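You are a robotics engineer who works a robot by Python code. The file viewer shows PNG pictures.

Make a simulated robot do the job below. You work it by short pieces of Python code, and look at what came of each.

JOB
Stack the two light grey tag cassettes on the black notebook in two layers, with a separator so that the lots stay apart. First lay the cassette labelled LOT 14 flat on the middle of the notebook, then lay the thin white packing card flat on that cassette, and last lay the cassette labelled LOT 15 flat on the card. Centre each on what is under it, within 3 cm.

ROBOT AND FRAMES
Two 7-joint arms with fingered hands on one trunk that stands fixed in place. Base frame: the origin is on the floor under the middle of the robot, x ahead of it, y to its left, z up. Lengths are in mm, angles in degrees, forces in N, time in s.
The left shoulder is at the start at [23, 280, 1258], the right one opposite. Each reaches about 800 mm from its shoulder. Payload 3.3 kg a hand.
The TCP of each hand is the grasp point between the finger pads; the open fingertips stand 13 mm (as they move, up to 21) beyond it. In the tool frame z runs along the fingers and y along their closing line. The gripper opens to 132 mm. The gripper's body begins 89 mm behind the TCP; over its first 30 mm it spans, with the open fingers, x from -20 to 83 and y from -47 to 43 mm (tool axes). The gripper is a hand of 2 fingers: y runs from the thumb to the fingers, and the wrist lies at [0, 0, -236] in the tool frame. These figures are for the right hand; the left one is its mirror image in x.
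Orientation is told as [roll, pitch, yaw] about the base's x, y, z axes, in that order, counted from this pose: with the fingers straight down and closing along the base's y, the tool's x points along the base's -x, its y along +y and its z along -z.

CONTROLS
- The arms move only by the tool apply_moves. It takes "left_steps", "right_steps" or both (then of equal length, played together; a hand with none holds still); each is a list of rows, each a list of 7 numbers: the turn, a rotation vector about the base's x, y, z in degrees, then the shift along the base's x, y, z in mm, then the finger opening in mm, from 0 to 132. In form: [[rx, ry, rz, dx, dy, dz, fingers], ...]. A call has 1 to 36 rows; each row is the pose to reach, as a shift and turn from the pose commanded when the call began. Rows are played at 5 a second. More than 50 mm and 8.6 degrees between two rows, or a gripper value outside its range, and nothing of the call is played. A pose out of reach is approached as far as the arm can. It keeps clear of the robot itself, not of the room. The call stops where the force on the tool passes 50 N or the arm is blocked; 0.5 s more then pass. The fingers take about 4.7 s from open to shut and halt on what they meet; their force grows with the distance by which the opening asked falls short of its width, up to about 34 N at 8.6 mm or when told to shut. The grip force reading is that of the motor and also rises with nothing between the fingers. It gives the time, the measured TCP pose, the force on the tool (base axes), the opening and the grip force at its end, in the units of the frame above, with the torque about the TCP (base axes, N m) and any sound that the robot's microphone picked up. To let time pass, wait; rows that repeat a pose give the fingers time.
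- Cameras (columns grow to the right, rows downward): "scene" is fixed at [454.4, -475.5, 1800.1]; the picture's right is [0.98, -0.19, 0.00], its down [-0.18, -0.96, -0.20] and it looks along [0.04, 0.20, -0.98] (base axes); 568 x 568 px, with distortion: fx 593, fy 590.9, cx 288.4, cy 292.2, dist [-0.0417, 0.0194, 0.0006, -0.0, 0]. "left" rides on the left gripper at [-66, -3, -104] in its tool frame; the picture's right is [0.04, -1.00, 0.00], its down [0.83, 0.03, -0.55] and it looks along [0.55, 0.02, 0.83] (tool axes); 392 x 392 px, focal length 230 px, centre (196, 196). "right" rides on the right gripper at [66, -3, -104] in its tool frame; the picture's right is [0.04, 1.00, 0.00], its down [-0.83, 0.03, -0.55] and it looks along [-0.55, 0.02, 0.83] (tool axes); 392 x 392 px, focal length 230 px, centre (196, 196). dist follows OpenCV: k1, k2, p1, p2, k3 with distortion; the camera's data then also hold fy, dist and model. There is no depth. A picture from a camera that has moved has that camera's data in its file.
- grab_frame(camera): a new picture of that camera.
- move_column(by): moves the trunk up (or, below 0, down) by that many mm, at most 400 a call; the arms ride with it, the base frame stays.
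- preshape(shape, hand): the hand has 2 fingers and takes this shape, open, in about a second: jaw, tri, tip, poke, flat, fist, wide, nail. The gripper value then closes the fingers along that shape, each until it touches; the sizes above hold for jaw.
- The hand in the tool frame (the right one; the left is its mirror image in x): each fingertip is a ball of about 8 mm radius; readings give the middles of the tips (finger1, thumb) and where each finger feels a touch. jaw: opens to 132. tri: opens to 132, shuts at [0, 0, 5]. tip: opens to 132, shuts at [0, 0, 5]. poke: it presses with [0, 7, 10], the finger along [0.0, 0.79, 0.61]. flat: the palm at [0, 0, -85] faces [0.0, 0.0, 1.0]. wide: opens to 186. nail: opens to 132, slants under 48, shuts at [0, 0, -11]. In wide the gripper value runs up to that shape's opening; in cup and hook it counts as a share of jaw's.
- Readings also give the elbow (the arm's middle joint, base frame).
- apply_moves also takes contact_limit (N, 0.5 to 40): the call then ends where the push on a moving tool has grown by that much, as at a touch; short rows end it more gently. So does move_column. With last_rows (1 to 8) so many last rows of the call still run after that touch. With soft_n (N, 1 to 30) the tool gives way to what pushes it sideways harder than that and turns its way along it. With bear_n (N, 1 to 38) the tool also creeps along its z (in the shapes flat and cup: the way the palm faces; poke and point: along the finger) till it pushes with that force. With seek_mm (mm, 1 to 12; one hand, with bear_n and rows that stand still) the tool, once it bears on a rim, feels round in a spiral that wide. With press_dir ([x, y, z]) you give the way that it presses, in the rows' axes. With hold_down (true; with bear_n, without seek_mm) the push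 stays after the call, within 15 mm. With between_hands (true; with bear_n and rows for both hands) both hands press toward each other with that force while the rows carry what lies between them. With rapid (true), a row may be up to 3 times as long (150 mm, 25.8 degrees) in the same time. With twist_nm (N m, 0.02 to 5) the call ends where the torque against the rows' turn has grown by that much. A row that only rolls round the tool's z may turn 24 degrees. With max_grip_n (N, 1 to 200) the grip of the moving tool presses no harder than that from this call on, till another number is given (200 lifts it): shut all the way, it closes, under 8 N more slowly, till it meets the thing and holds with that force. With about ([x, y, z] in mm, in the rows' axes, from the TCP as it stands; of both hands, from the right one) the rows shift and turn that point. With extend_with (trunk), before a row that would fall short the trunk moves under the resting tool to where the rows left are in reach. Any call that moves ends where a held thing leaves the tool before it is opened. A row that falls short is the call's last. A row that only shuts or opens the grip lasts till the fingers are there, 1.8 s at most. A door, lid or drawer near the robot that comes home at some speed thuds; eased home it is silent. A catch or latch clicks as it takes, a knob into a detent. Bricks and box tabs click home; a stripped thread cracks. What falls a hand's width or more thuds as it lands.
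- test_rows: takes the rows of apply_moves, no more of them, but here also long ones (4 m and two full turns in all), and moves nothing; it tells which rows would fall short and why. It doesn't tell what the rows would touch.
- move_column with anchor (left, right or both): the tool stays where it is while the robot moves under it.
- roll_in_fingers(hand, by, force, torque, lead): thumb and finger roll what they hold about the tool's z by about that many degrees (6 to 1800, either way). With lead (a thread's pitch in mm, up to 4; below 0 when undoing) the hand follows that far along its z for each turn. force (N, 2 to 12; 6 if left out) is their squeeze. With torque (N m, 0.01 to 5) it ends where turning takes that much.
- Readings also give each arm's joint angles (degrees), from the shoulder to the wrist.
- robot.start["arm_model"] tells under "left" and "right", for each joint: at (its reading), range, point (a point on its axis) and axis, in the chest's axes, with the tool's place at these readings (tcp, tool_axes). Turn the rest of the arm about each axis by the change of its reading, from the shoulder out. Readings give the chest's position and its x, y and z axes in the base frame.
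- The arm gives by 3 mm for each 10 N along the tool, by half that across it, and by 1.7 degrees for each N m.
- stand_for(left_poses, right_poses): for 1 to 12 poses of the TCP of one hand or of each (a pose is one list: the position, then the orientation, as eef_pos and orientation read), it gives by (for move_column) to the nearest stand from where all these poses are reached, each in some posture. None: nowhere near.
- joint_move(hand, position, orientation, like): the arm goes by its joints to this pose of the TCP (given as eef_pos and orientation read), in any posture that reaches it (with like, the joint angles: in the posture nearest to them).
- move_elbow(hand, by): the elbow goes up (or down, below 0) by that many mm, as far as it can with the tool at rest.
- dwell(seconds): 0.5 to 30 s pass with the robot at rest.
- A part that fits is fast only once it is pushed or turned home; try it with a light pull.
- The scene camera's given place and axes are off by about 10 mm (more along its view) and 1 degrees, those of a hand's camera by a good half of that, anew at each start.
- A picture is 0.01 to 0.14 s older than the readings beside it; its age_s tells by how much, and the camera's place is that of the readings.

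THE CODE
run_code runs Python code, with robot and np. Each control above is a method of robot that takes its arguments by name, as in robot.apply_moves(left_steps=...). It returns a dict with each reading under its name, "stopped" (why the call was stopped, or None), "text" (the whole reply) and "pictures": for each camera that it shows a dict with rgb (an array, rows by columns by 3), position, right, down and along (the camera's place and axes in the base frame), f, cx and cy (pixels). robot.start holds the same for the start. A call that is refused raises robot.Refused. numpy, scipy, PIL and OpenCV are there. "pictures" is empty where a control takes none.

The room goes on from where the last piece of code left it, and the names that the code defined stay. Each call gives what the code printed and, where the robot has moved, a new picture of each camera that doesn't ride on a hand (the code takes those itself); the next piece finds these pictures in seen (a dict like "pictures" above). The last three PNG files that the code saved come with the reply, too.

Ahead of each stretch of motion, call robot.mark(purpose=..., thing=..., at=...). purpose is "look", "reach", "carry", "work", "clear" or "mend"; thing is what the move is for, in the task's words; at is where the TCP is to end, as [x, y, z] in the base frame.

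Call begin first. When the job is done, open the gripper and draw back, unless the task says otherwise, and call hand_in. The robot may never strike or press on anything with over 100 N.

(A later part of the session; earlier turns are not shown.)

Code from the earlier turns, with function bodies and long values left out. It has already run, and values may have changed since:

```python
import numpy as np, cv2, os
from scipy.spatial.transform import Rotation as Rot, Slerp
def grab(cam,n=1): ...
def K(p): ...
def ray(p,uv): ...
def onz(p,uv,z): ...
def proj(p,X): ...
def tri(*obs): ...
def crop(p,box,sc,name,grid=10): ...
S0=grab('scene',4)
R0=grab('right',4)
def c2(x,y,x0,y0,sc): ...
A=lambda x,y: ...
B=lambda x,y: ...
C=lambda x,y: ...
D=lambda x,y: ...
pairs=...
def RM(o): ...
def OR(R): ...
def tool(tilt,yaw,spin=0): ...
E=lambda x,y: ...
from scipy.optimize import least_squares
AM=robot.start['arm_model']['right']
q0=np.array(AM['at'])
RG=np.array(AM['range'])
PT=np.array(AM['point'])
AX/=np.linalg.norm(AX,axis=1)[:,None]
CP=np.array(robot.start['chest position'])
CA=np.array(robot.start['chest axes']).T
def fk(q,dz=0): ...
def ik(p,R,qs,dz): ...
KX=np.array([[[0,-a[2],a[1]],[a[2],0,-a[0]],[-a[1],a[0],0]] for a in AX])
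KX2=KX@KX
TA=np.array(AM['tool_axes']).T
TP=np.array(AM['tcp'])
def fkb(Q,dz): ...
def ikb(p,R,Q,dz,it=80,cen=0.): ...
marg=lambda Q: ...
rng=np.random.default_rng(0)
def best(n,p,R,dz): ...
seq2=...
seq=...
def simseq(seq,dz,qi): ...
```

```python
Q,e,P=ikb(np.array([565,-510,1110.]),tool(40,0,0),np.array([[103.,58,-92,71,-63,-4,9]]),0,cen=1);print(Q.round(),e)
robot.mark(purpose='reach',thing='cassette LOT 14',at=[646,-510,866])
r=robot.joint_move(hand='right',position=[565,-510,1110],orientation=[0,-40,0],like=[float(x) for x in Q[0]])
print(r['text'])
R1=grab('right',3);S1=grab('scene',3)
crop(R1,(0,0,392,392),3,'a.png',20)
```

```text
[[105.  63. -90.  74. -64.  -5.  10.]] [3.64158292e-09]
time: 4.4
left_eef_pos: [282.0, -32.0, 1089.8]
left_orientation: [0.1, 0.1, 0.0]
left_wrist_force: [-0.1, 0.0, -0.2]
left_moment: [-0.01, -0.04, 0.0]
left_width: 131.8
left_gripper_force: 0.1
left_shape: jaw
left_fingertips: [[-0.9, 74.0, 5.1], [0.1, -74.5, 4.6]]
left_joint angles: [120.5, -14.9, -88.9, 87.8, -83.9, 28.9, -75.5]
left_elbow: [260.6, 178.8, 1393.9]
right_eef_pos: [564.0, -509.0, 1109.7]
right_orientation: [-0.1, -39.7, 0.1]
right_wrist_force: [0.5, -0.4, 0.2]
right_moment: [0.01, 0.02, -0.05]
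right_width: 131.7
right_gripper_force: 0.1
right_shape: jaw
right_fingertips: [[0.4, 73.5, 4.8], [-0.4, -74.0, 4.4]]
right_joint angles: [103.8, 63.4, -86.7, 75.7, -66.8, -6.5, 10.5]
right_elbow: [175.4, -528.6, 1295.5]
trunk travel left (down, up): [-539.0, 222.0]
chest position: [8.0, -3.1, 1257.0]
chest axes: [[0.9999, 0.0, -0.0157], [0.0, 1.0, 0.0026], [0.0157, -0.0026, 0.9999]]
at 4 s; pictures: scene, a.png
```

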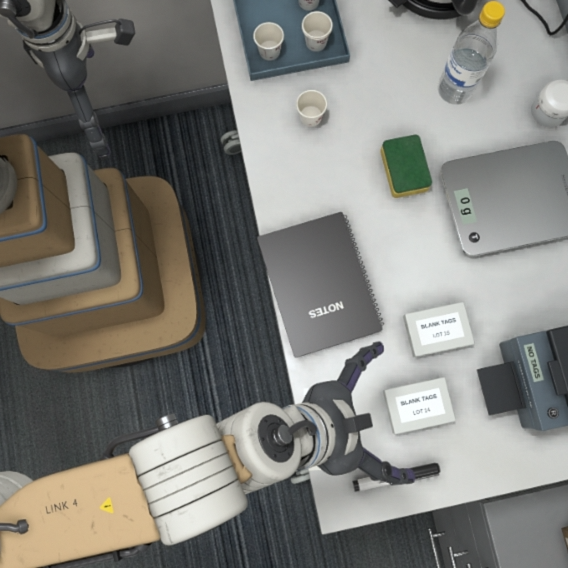

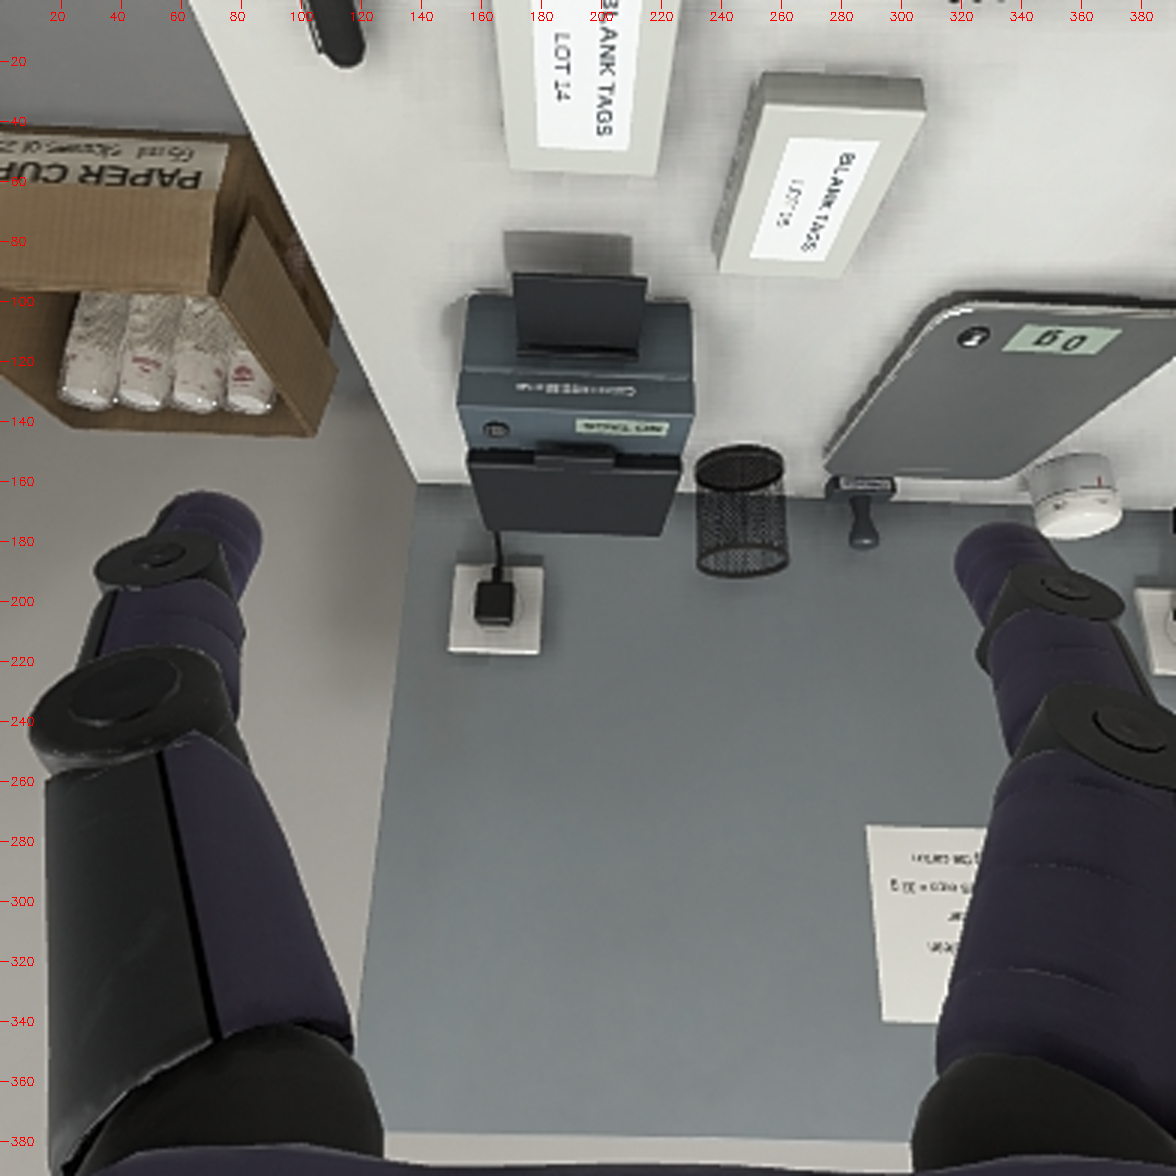

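```python
st1=r
def show(r):
    print('\n'.join(l for l in r['text'].split('\n') if not l.startswith(('left_','chest axes','trunk'))))
r=robot.move_column(by=-150);show(r);st2=r
R2=grab('right',3);S2=grab('scene',3)
crop(R2,(0,0,392,200),4,'a.png',20)
crop(S1,(330,325,450,500),7,'b.png')
crop(S2,(310,325,430,500),7,'c.png')
```

```text
time: 6.9
right_eef_pos: [565.4, -509.8, 960.9]
right_orientation: [-0.1, -39.8, 0.1]
right_wrist_force: [0.4, 0.5, 0.2]
right_moment: [0.04, -0.01, -0.02]
right_width: 131.7
right_gripper_force: 0.1
right_shape: jaw
right_fingertips: [[0.4, 73.5, 4.8], [-0.4, -74.0, 4.4]]
right_joint angles: [88.0, 62.2, -54.6, 74.9, -78.7, -17.2, 4.4]
right_elbow: [187.6, -527.3, 1108.2]
chest position: [16.1, -2.3, 1105.9]
at 7 s; pictures: scene, a.png, b.png, c.png
```

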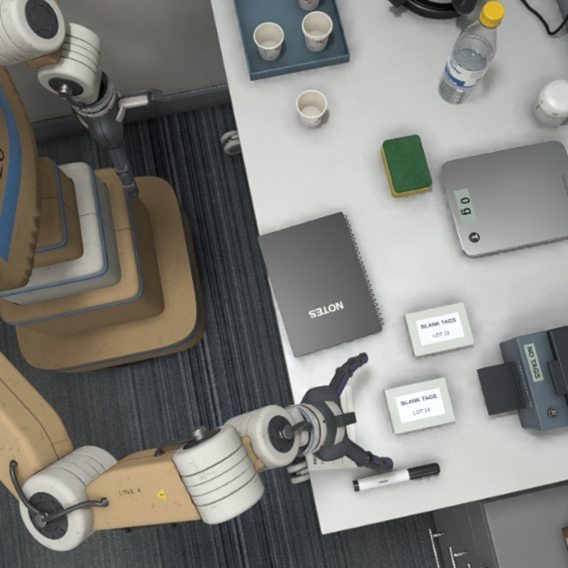

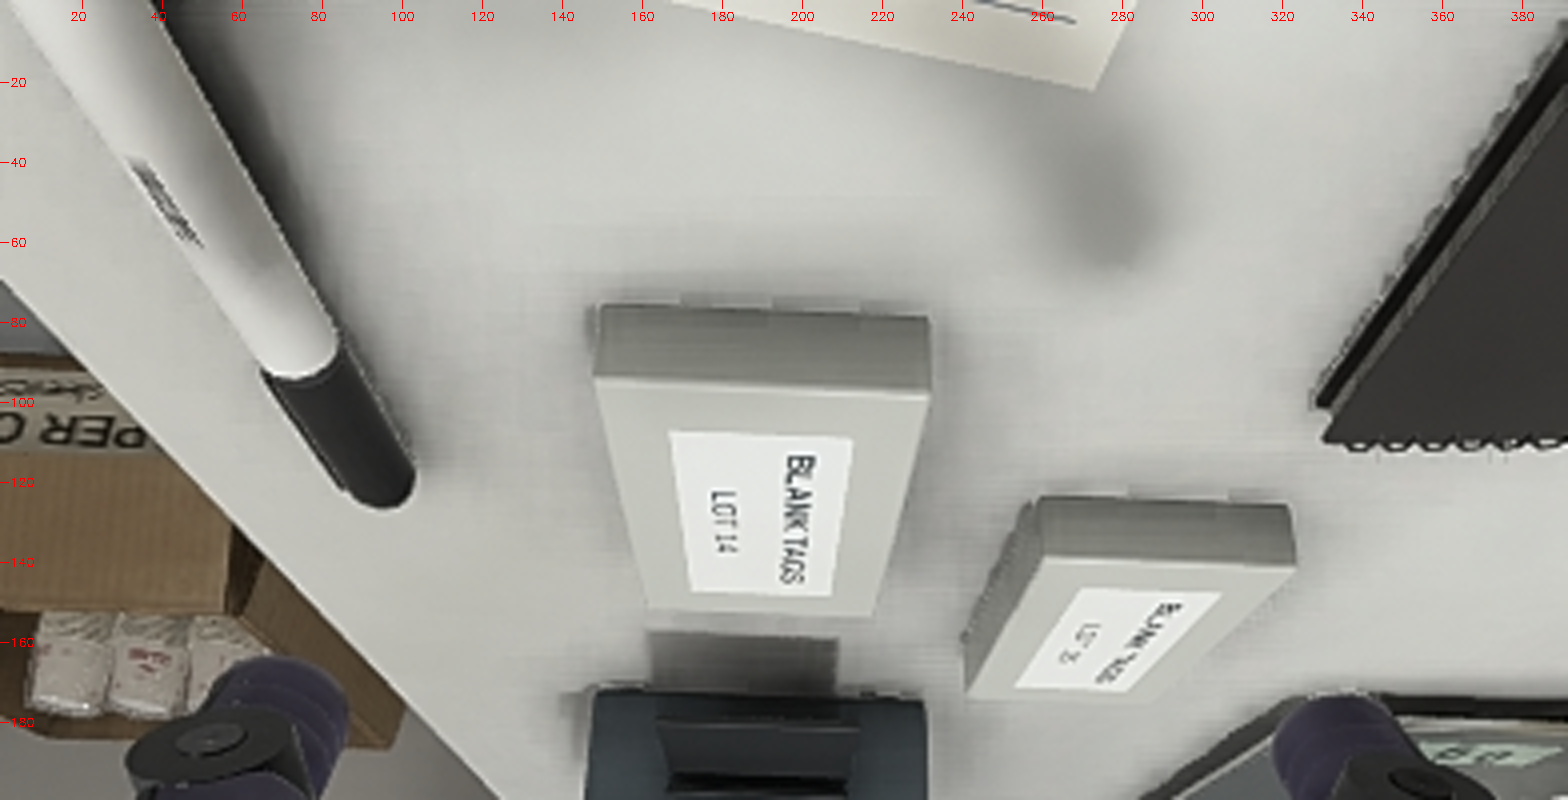

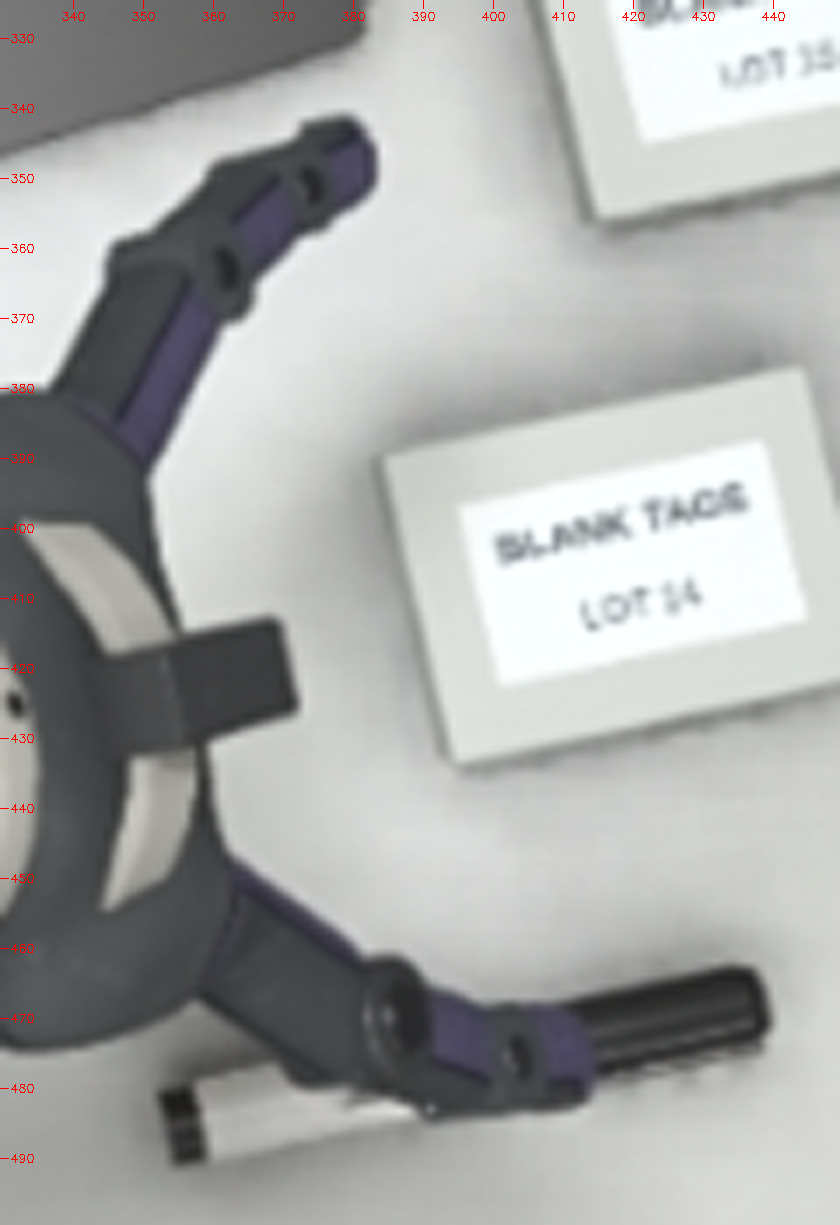

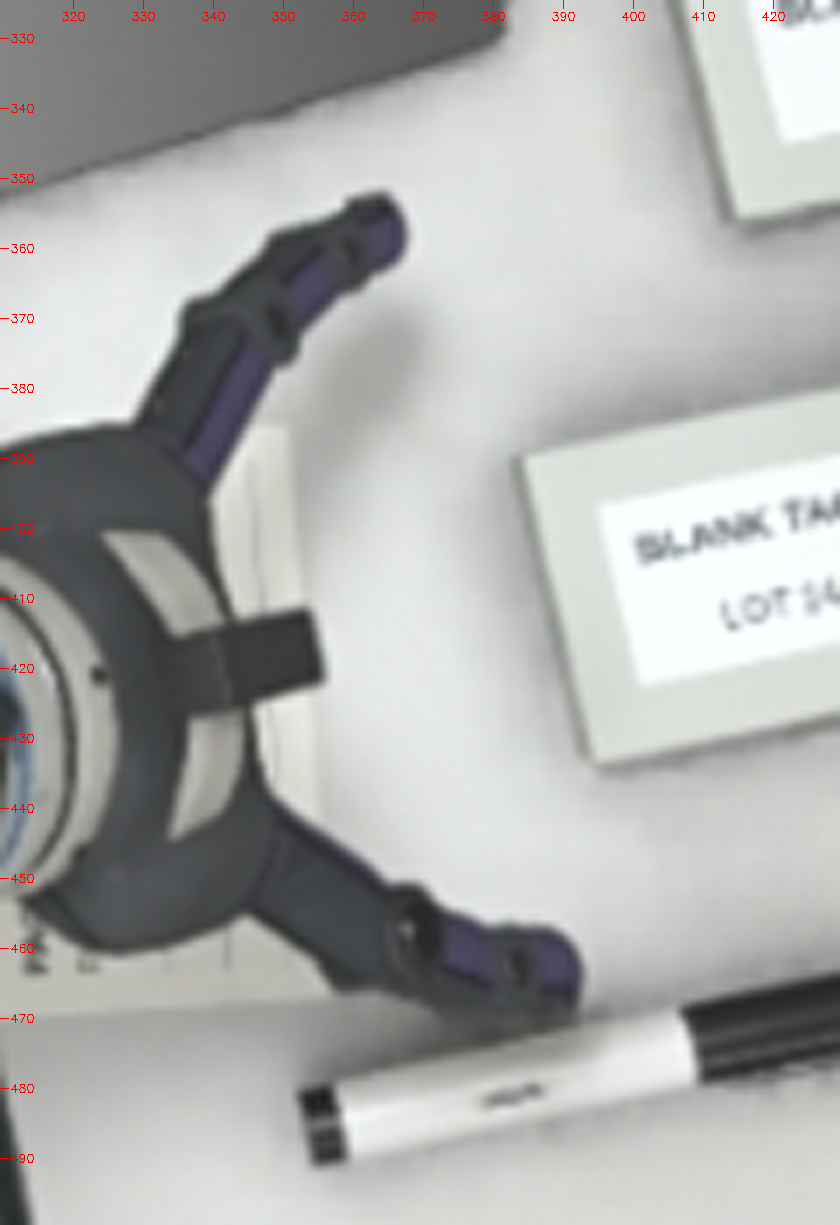

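```python
F1=lambda x,y:c2(x,y,0,0,3);F2=lambda x,y:c2(x,y,0,0,4);G1=lambda x,y:c2(x,y,330,325,7);G2=lambda x,y:c2(x,y,310,325,7)
cams={'S':S0,'R0':R0,'R1':R1,'R2':R2}
obs={k:[('S',a),('R0',b)] for k,(a,b) in pairs.items()}
obs['15 near +y']+=[('R1',F1(927,110)),('R2',F2(1298,567))]
obs['15 near -y']+=[('R1',F1(763,102)),('R2',F2(1044,556))]
obs['15 far +y']+=[('R1',F1(842,278)),('R2',F2(1158,703))]
obs['15 far -y']+=[('R1',F1(720,272)),('R2',F2(966,695))]
obs['14 near +y']+=[('R2',F2(932,394))];obs['14 near -y']+=[('R2',F2(593,377))]
obs['14 far +y']+=[('R1',F1(657,176)),('R2',F2(873,617))]
obs['14 far -y']=[('S',A(684,1043)),('R1',F1(510,169)),('R2',F2(647,607))]
obs['card far +y']+=[('R2',F2(1094,91))]
obs['nb far -y']+=[('R2',F2(1319,441))]
obs['l14a']=[('S',A(201,857)),('R0',B(439,643)),('R2',F2(853,438))]
obs['l14b']=[('S',A(250,1066)),('R0',B(278,638)),('R2',F2(669,430))]
obs['l14c']=[('S',A(553,782)),('R0',B(473,808)),('R1',F1(629,151)),('R2',F2(831,597))]
obs['l14d']=[('S',A(604,987)),('R0',B(324,803)),('R1',F1(537,147)),('R2',F2(691,591))]
obs['l15a']=[('S',A(364,246)),('R0',B(876,792)),('R1',F1(879,141)),('R2',F2(1222,593))]
obs['l15b']=[('S',A(414,445)),('R0',B(727,787)),('R1',F1(786,137)),('R2',F2(1081,587))]
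obs['l15c']=[('S',A(706,174)),('R0',B(874,936)),('R1',F1(827,262)),('R2',F2(1129,692))]
obs['l15d']=[('S',A(758,371)),('R0',B(738,932)),('R1',F1(749,259)),('R2',F2(1014,687))]
def tipw(r,i): return np.array(r['right_eef_pos'])+RM(r['right_orientation'])@np.array(r['right_fingertips'][i])
fixed=[('S',tipw(st1,0),G1(333,160),1.),('S',tipw(st1,1),G1(550,1058),1.),('S',tipw(st2,0),G2(370,231),1.),('S',tipw(st2,1),G2(545,972),1.)]
def corr(p,d):
    p=dict(p);M=np.array([p['right'],p['down'],p['along']]).T
    p['position']=np.array(p['position'])+M@d[:3];M=M@Rot.from_rotvec(np.radians(d[3:6])).as_matrix()
    p['right'],p['down'],p['along']=M.T;return p
zfix={}
def BA():
    global dS,dR,PTS
    ks=list(obs);X0=np.array([tri(*[(cams[c],uv) for c,uv in obs[k]])[0] for k in ks])
    groups=[[i for i,k in enumerate(ks) if k[0] in '1l'],[i for i,k in enumerate(ks) if k.startswith('nb')],[i for i,k in enumerate(ks) if k.startswith('card')]]
    def f(x):
        cc={c:corr(p,x[:6] if c[0]=='S' else x[6:12]) for c,p in cams.items()};X=x[12:].reshape(-1,3)
        res=[x[:6]/[8,8,14,.7,.7,.7],x[6:12]/[4,4,6,.5,.5,.5]]
        for i,k in enumerate(ks):
            for c,uv in obs[k]: res.append((proj(cc[c],X[i])[0]-uv)/.5)
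            if k in zfix: res.append([(X[i,2]-zfix[k])/.5])
        for c,P,uv,s in fixed: res.append((proj(cc[c],P)[0]-uv)/s)
        for g in groups: res.append((X[g,2]-X[g,2].mean())/.3)
        return np.concatenate(res)
    o=least_squares(f,np.r_[np.zeros(12),X0.ravel()],loss='soft_l1')
    dS,dR=o.x[:6],o.x[6:12];PTS=dict(zip(ks,o.x[12:].reshape(-1,3)))
    sd=np.sqrt(np.diag(np.linalg.inv(o.jac.T@o.jac)))
    print(dS.round(2),dR.round(2),'rms',np.sqrt((o.fun**2).mean()),'sd',sd[6:15].round(2))
    for k in ks: print(k,PTS[k].round(1))
BA()
R2c=corr(R2,dR)
print('tips in hand cam',proj(R2c,[tipw(st2,0),tipw(st2,1)])*4,proj(R2,[tipw(st2,0),tipw(st2,1)])*4)
for k,uv in (('14 near +y',F2(929,317)),('14 near -y',F2(600,304))):
    o,v=ray(R2c,uv);print('bottom',o+v*(PTS[k][0]-o[0])/v[0])
```

```text
[-5.63  6.69 -5.98 -0.36  0.36  0.75] [-1.92  2.87 -0.84  0.37 -0.17 -0.26] rms 0.5616692216759459 sd [1.51 2.85 1.21 0.15 0.12 0.07 1.68 1.66 2.94]
15 near +y [ 662.3 -374.7  867.7]
15 near -y [ 662.3 -443.7  867.8]
15 far +y [ 759.3 -373.4  867.8]
15 far -y [ 759.8 -442.9  867.8]
14 near +y [ 603.  -484.7  867.9]
14 near -y [ 602.9 -553.7  867.8]
14 far +y [ 700.4 -484.6  867.8]
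card near +y [ 479.6 -456.6  848.5]
card far +y [ 555.  -467.   848.6]
nb near +y [ 455.7 -197.4  858.3]
nb near -y [ 476.8 -406.5  858.4]
nb far -y [ 623.5 -391.3  858.4]
nb far +y [ 603.4 -182.   858.3]
14 far -y [ 700.5 -553.3  867.9]
l14a [ 617.3 -499.3  868. ]
l14b [ 617.3 -539.7  868. ]
l14c [ 688.1 -498.7  868. ]
l14d [ 688.4 -539.7  868. ]
l15a [ 676.9 -388.5  867.8]
l15b [ 677.1 -429.1  867.9]
l15c [ 748.  -387.4  867.9]
l15d [ 748.4 -428.4  867.9]
tips in hand cam [[1326.82796553  759.60702758]
 [ 267.0092026   724.85432047]] [[1312.84211775  771.57166583]
 [ 245.27823646  741.73161704]]
bottom [ 602.95348612 -484.98747201  848.47043601]
bottom [ 602.93573075 -553.92483828  849.30911099]
at 7 s; pictures: none, as the robot has not moved
```

```python
from scipy.interpolate import PchipInterpolator
cur=st2
def pose(): return np.array(cur['right_eef_pos'],float),RM(cur['right_orientation'])
def mkrows(wps,step=28,rstep=6.5,start=None,nmin=2,ease=True):
    # wps: (pos,R,opening); smooth path through them
    p0,Ra=start or pose()
    Ps=np.array([p0]+[np.array(w[0],float) for w in wps]);Rs=Rot.from_matrix([Ra]+[w[1] for w in wps])
    d=[max(np.linalg.norm(Ps[i+1]-Ps[i])/step,np.degrees((Rs[i+1]*Rs[i].inv()).magnitude())/rstep,1e-3) for i in range(len(wps))]
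    s=np.r_[0,np.cumsum(d)];n=min(36,max(nmin,int(np.ceil(s[-1]*(1.25 if ease else 1)))))
    u=np.arange(1,n+1)/n
    if ease: u=.5*u+.5*(3*u**2-2*u**3)
    ss=np.clip(u*s[-1],0,s[-1]);ip=PchipInterpolator(s,Ps);sl=Slerp(s,Rs);rows=[]
    for t in ss:
        k=min(len(wps)-1,max(0,np.searchsorted(s,t)-1))
        rows.append([float(x) for x in np.r_[np.degrees((sl(t)*Rs[0].inv()).as_rotvec()),ip(t)-p0,wps[k][2]]])
    return rows
def play(rows,test=True,**kw):
    global cur
    if test:
        t=robot.test_rows(right_steps=rows)['text'];print('TEST',t)
    cur=robot.apply_moves(right_steps=rows,**kw);show(cur);return cur
rows=mkrows([([638,-519,900],tool(40,0,0),96),([644,-519,869],tool(40,0,0),96),([635,-510,925],tool(40,0,0),96),([535,-300,925],tool(40,6,0),96),([532,-295,879],tool(40,6,0),96)])
print(robot.test_rows(right_steps=rows))
```

```text
{'stopped': None, 'text': 'every row is in reach\nright fingertips at the last pose, as now bent (base frame): [[527.0, -221.0, 874.0], [542.0, -368.0, 874.0]]', 'every row is in reach': '', 'right fingertips at the last pose, as now bent (base frame)': [[527.0, -221.0, 874.0], [542.0, -368.0, 874.0]], 'pictures': {}}
at 7 s; pictures: scene
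```

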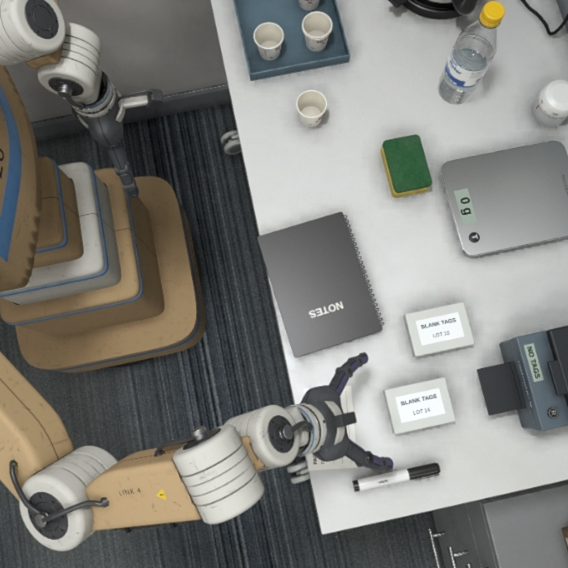

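```python
robot.mark(purpose='reach',thing='cassette LOT 14',at=[644,-519,869])
play(mkrows([([640,-519,895],tool(40,0,0),94)],step=20),test=False)
R3=grab('right',3);crop(R3,(0,0,392,260),4,'a.png',20);st3=cur
print(tipw(cur,0),tipw(cur,1))
for k in ('14 near +y','14 near -y','14 far +y','14 far -y','l14a','l14b','l14c','l14d'): print(k,((proj(corr(R3,dR),PTS[k])[0]+.5)*4).round())
```

```text
time: 8.7
right_eef_pos: [641.0, -519.8, 893.4]
right_orientation: [0.0, -40.0, 0.3]
right_wrist_force: [0.3, 0.8, 0.5]
right_moment: [-0.01, -0.01, 0.0]
right_width: 92.2
right_gripper_force: 0.0
right_shape: jaw
right_fingertips: [[0.1, 54.7, 5.1], [-0.5, -54.4, 5.4]]
right_joint angles: [86.6, 47.9, -61.5, 43.5, -61.9, -13.2, -15.7]
right_elbow: [247.3, -479.0, 1095.4]
right joints allow a turn about the tool's z of: [360.0, -200.0]
chest position: [16.6, -1.7, 1105.9]
[ 643.91516126 -465.08398629  889.42889458] [ 645.13885892 -574.1790745   889.58475381]
14 near +y [1169.  425.]
14 near -y [515. 392.]
14 far +y [967. 736.]
14 far -y [635. 722.]
l14a [998. 498.]
l14b [662. 483.]
l14c [909. 712.]
l14d [698. 703.]
at 9 s; pictures: scene, a.png
```

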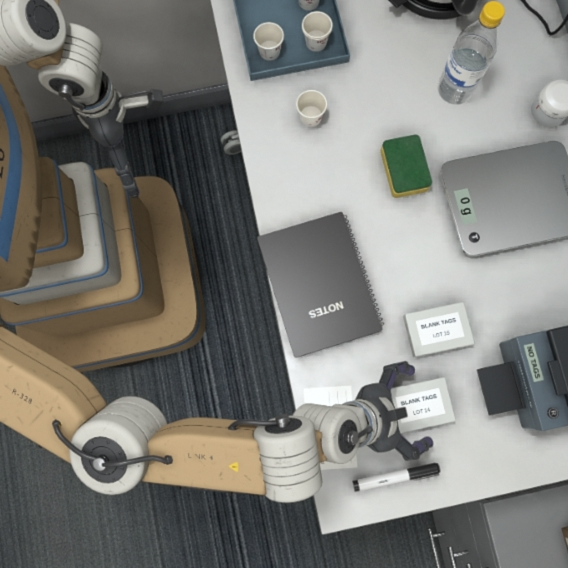

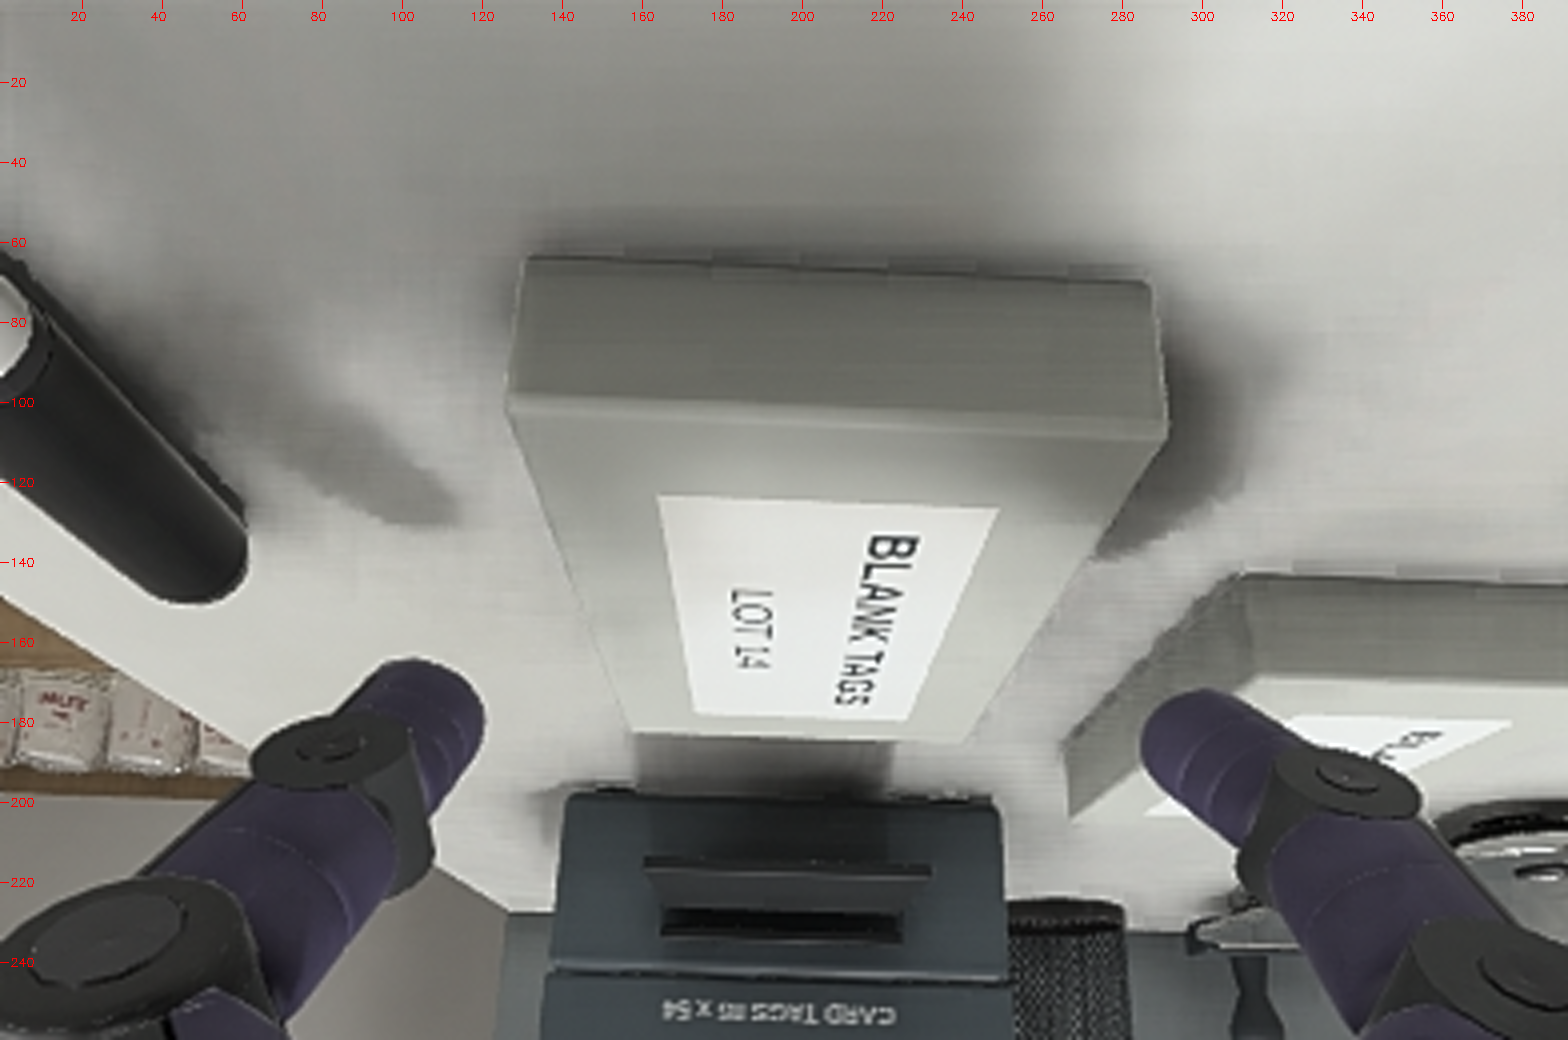

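```python
cams['R3']=R3
for k,uv in (('14 near +y',(1169,437)),('14 near -y',(505,402)),('14 far +y',(964,743)),('14 far -y',(630,731)),('l14a',(1000,508)),('l14b',(657,494)),('l14c',(906,720)),('l14d',(695,712))): obs[k].append(('R3',F2(*uv)))
fixed+=[('R3',tipw(st3,0),F2(1205,748),1.),('R3',tipw(st3,1),F2(420,718),1.)]
BA()
c14=np.mean([PTS[k] for k in PTS if k.startswith('14')],0)
g=np.array([c14[0],c14[1],c14[2]-8.5])-tool(40,0,0)@[0,0,5.2];print(g)
robot.mark(purpose='reach',thing='cassette LOT 14',at=[float(x) for x in g.round()])
play(mkrows([(g,tool(40,0,0),94)],step=8),test=False,contact_limit=4)
print(cur['stopped'])
```

```text
[-15.     5.47  -6.42  -0.42   1.07   0.69] [-1.95  2.24  1.44 -0.01 -0.26 -0.29] rms 0.6937204363222598 sd [0.44 0.45 0.69 0.08 0.07 0.06 1.23 0.78 0.77]
15 near +y [ 665.4 -375.4  868.5]
15 near -y [ 665.3 -444.2  868.6]
15 far +y [ 762.9 -373.9  868.7]
15 far -y [ 763.2 -443.5  868.7]
14 near +y [ 605.1 -485.1  868.8]
14 near -y [ 604.9 -554.5  868.7]
14 far +y [ 703.6 -485.2  868.8]
card near +y [ 482.  -456.9  848.7]
card far +y [ 557.6 -467.5  848.8]
nb near +y [ 458.3 -198.   858.3]
nb near -y [ 479.3 -406.8  858.3]
nb far -y [ 626.5 -391.7  858.3]
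nb far +y [ 606.4 -182.1  858.3]
14 far -y [ 703.7 -554.2  868.9]
l14a [ 619.2 -499.5  868.9]
l14b [ 619.6 -540.3  868.9]
l14c [ 691.2 -499.3  869. ]
l14d [ 691.5 -540.3  869. ]
l15a [ 679.9 -389.1  868.7]
l15b [ 680.  -429.6  868.7]
l15c [ 751.4 -387.8  868.9]
l15d [ 751.7 -429.   868.8]
[ 650.97877461 -519.75537211  864.29542861]
time: 11.1
right_eef_pos: [648.5, -518.5, 864.5]
right_orientation: [0.0, -39.8, -0.5]
right_wrist_force: [-0.3, 1.3, -0.7]
right_moment: [0.03, -0.01, -0.01]
right_width: 93.2
right_gripper_force: 0.0
right_shape: jaw
right_fingertips: [[0.4, 54.9, 4.6], [-0.5, -54.4, 5.4]]
right_joint angles: [84.3, 45.1, -62.6, 38.1, -57.4, -11.4, -18.4]
right_elbow: [255.8, -467.5, 1085.9]
right joints allow a turn about the tool's z of: [360.0, -200.0]
chest position: [16.5, -1.8, 1105.9]
None
at 11 s; pictures: scene
```

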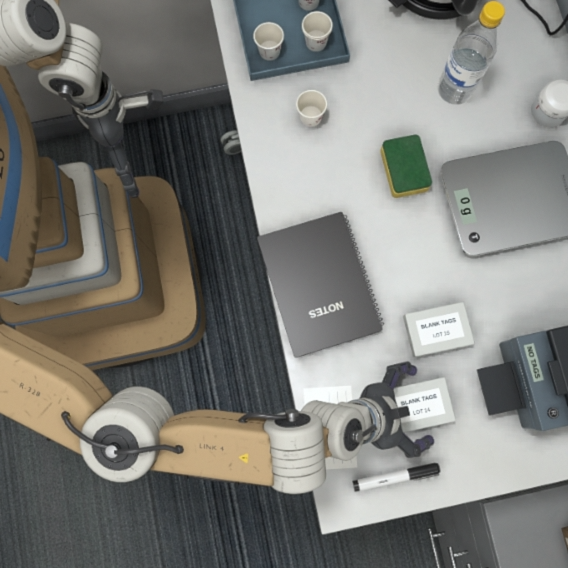

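```python
play([[0,0,0,1,-0.5,0,58]],test=False,max_grip_n=18)
R4=grab('right',2);crop(R4,(0,0,392,300),3,'a.png',20);st4=cur
```

```text
time: 11.8
right_eef_pos: [650.2, -520.3, 865.1]
right_orientation: [0.0, -39.8, -0.5]
right_wrist_force: [-0.6, 0.2, 0.6]
right_moment: [-0.02, -0.04, -0.02]
right_width: 69.3
right_gripper_force: 6.3
right_shape: jaw
right_fingertips: [[-0.6, 42.4, 4.9], [0.4, -43.5, 5.4]]
right_touch: [[-0.4, 34.7, 4.5], [-0.2, -35.4, 5.4]]
right_joint angles: [84.6, 44.7, -62.8, 37.1, -57.3, -11.0, -18.9]
right_elbow: [255.7, -468.1, 1086.0]
right joints allow a turn about the tool's z of: [360.0, -200.0]
chest position: [16.6, -1.7, 1105.9]
at 12 s; pictures: scene, a.png
```

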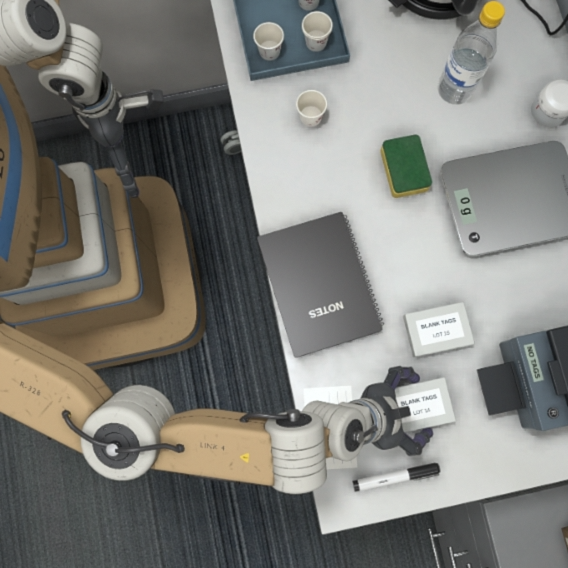

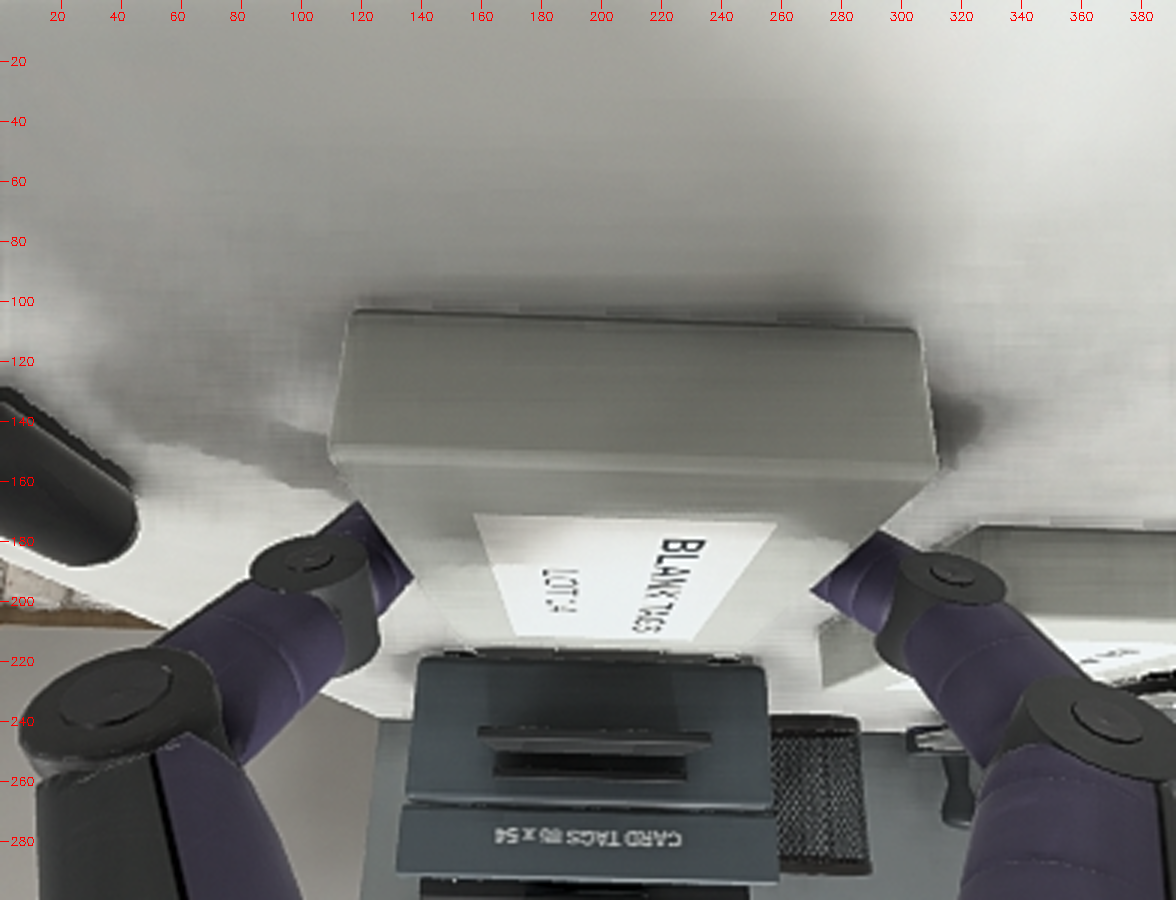

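```python
def intool(p,r,uv,x):
    o,v=ray(corr(p,dR),uv);Rm=RM(r['right_orientation']);o=Rm.T@(o-r['right_eef_pos']);v=Rm.T@v
    return (o+v*(x-o[0])/v[0]).round(1)
for p,r,k2,k2o,k1,k1o in ((R1,st1,F1(160,555),F1(95,565),F1(125,692),F1(30,715)),(R3,st3,F2(330,745),F2(251,760),F2(108,935),F2(-5,965)),(R4,st4,F1(312,560),F1(250,572),F1(110,695),F1(18,720))):
    print(r['right_width'],intool(p,r,k2,9.5),intool(p,r,k2o,9),intool(p,r,k1,11.5),intool(p,r,k1o,11))
Sc=corr(S0,dS)
print(onz(Sc,D(331,1378),848.3),onz(Sc,D(42,0),848.3))
R0c=corr(R0,dR);print(onz(R0c,B(90,103),848.3),onz(R0c,B(1100,130),848.3))
```

```text
131.7 [  9.5 -65.  -18.3] [  9.  -72.9 -20.9] [ 11.5 -52.2 -48.9] [ 11.  -60.1 -52.3]
92.2 [  9.5 -54.8 -18.1] [  9.  -62.2 -21. ] [ 11.5 -58.2 -51.1] [ 11.  -65.1 -54.3]
69.3 [  9.5 -43.5 -19.4] [  9.  -51.3 -22.5] [ 11.5 -53.8 -51. ] [ 11.  -61.2 -54.6]
[ 465.61570225 -680.62659567  848.3       ] [ 462.88226209 -111.04319745  848.3       ]
[ 462.6189259 -560.8482553  848.3      ] [ 459.79182223 -341.47539659  848.3       ]
at 12 s; pictures: none, as the robot has not moved
```

```python
nbc=np.mean([PTS[k] for k in PTS if k.startswith('nb')],0);print(nbc)
robot.mark(purpose='carry',thing='cassette LOT 14',at=[536,-296,875])
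play(mkrows([([646,-516,905],tool(40,0,0),58),([595,-410,925],tool(40,3,0),58),([539,-301,908],tool(40,5.5,0),58),([536,-296,884],tool(40,5.5,0),58)],step=22),test=False)
R5=grab('right',2);crop(R5,(0,0,392,300),3,'a.png',20);st5=cur
```

```text
[ 542.60179719 -294.65346701  858.289685  ]
time: 14.6
right_eef_pos: [573.1, -365.3, 924.1]
right_orientation: [0.4, -40.5, 3.6]
right_wrist_force: [0.5, 0.1, 0.4]
right_moment: [-0.01, -0.02, 0.02]
right_width: 56.7
right_gripper_force: 0.0
right_shape: jaw
right_fingertips: [[0.5, 35.9, 5.3], [0.5, -37.2, 5.1]]
right_joint angles: [86.7, 53.7, -64.9, 94.8, -74.9, -24.7, 28.1]
right_elbow: [223.5, -500.1, 1098.8]
right joints allow a turn about the tool's z of: [150.0, -210.0]
chest position: [15.9, -2.7, 1108.0]
stopped in row 12 (right hand): the held thing left the tool; the commanded pose is now the measured one
at 15 s; pictures: scene, a.png
```

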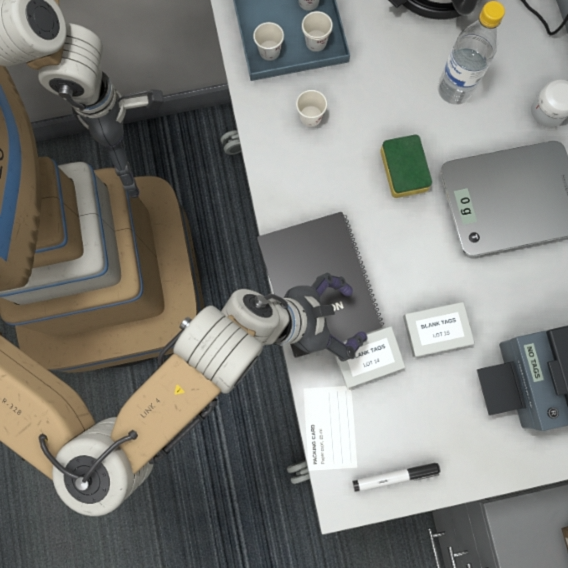

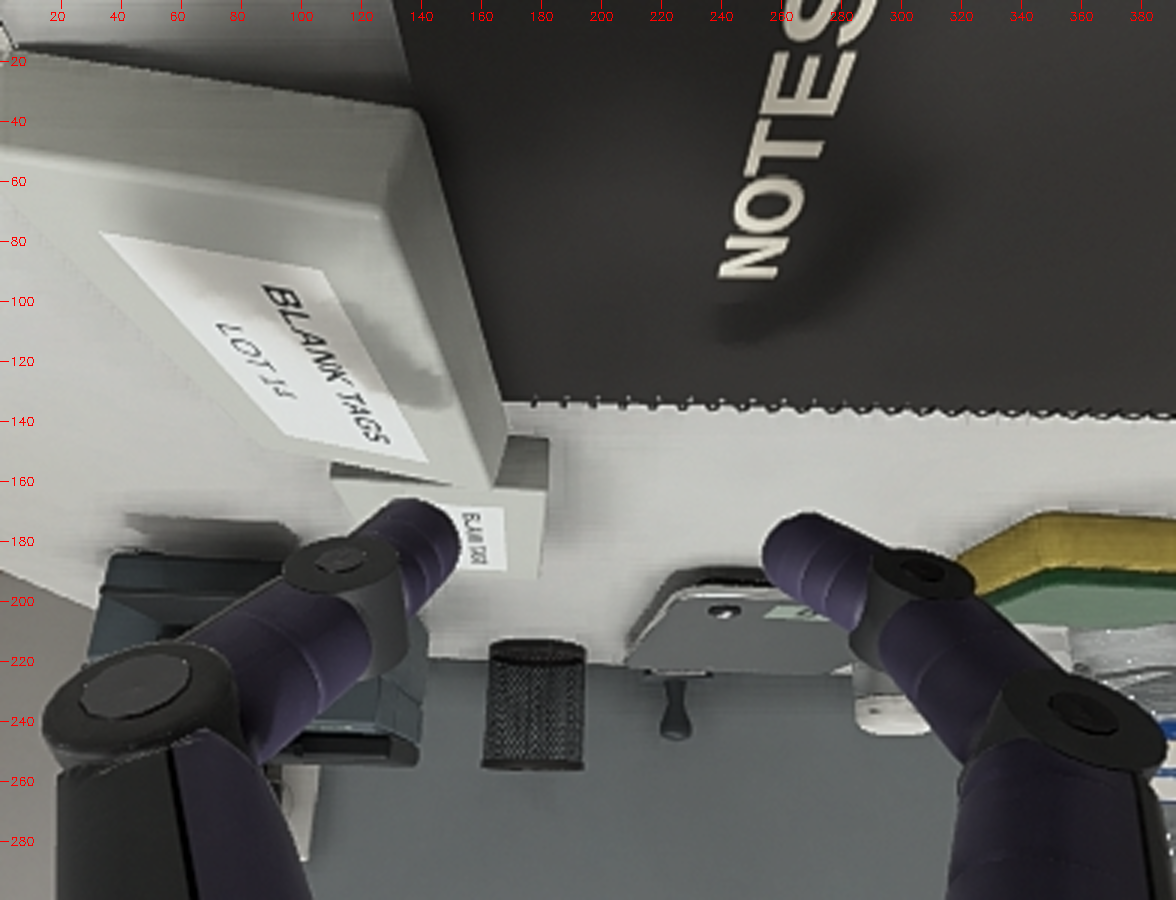

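```python
print(st4['text']);print(st5['text'])
S5=grab('scene',4);crop(S5,(285,300,425,410),9,'a.png');crop(R5,(0,0,200,200),6,'b.png')
```

```text
time: 11.8
left_eef_pos: [281.7, -33.2, 940.1]
left_orientation: [0.1, 0.1, 0.0]
left_wrist_force: [-0.7, -0.7, -0.3]
left_moment: [-0.01, 0.0, 0.0]
left_width: 131.8
left_gripper_force: 0.1
left_shape: jaw
left_fingertips: [[-0.9, 74.0, 5.1], [0.1, -74.5, 4.6]]
left_joint angles: [123.5, -14.9, -87.8, 89.9, -83.8, 29.0, -73.1]
left_elbow: [266.7, 177.4, 1246.5]
right_eef_pos: [650.2, -520.3, 865.1]
right_orientation: [0.0, -39.8, -0.5]
right_wrist_force: [-0.6, 0.2, 0.6]
right_moment: [-0.02, -0.04, -0.02]
right_width: 69.3
right_gripper_force: 6.3
right_shape: jaw
right_fingertips: [[-0.6, 42.4, 4.9], [0.4, -43.5, 5.4]]
right_touch: [[-0.4, 34.7, 4.5], [-0.2, -35.4, 5.4]]
right_joint angles: [84.6, 44.7, -62.8, 37.1, -57.3, -11.0, -18.9]
right_elbow: [255.7, -468.1, 1086.0]
right joints allow a turn about the tool's z of: [360.0, -200.0]
trunk travel left (down, up): [-389.0, 372.0]
chest position: [16.6, -1.7, 1105.9]
chest axes: [[0.9981, 0.0001, -0.0612], [0.0, 1.0, 0.0025], [0.0612, -0.0025, 0.9981]]
time: 14.6
left_eef_pos: [281.6, -33.4, 940.0]
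left_orientation: [0.1, 0.1, 0.0]
left_wrist_force: [-0.5, -0.1, -0.1]
left_moment: [0.01, -0.02, 0.01]
left_width: 131.8
left_gripper_force: 0.1
left_shape: jaw
left_fingertips: [[-0.9, 74.0, 5.1], [0.1, -74.5, 4.6]]
left_joint angles: [123.2, -15.0, -88.0, 89.7, -83.6, 28.8, -73.1]
left_elbow: [270.7, 177.1, 1249.9]
right_eef_pos: [573.1, -365.3, 924.1]
right_orientation: [0.4, -40.5, 3.6]
right_wrist_force: [0.5, 0.1, 0.4]
right_moment: [-0.01, -0.02, 0.02]
right_width: 56.7
right_gripper_force: 0.0
right_shape: jaw
right_fingertips: [[0.5, 35.9, 5.3], [0.5, -37.2, 5.1]]
right_joint angles: [86.7, 53.7, -64.9, 94.8, -74.9, -24.7, 28.1]
right_elbow: [223.5, -500.1, 1098.8]
right joints allow a turn about the tool's z of: [150.0, -210.0]
trunk travel left (down, up): [-390.0, 371.0]
chest position: [15.9, -2.7, 1108.0]
chest axes: [[0.9982, 0.0001, -0.0603], [0.0, 1.0, 0.0023], [0.0603, -0.0023, 0.9982]]
stopped in row 12 (right hand): the held thing left the tool; the commanded pose is now the measured one
at 15 s; pictures: a.png, b.png
```

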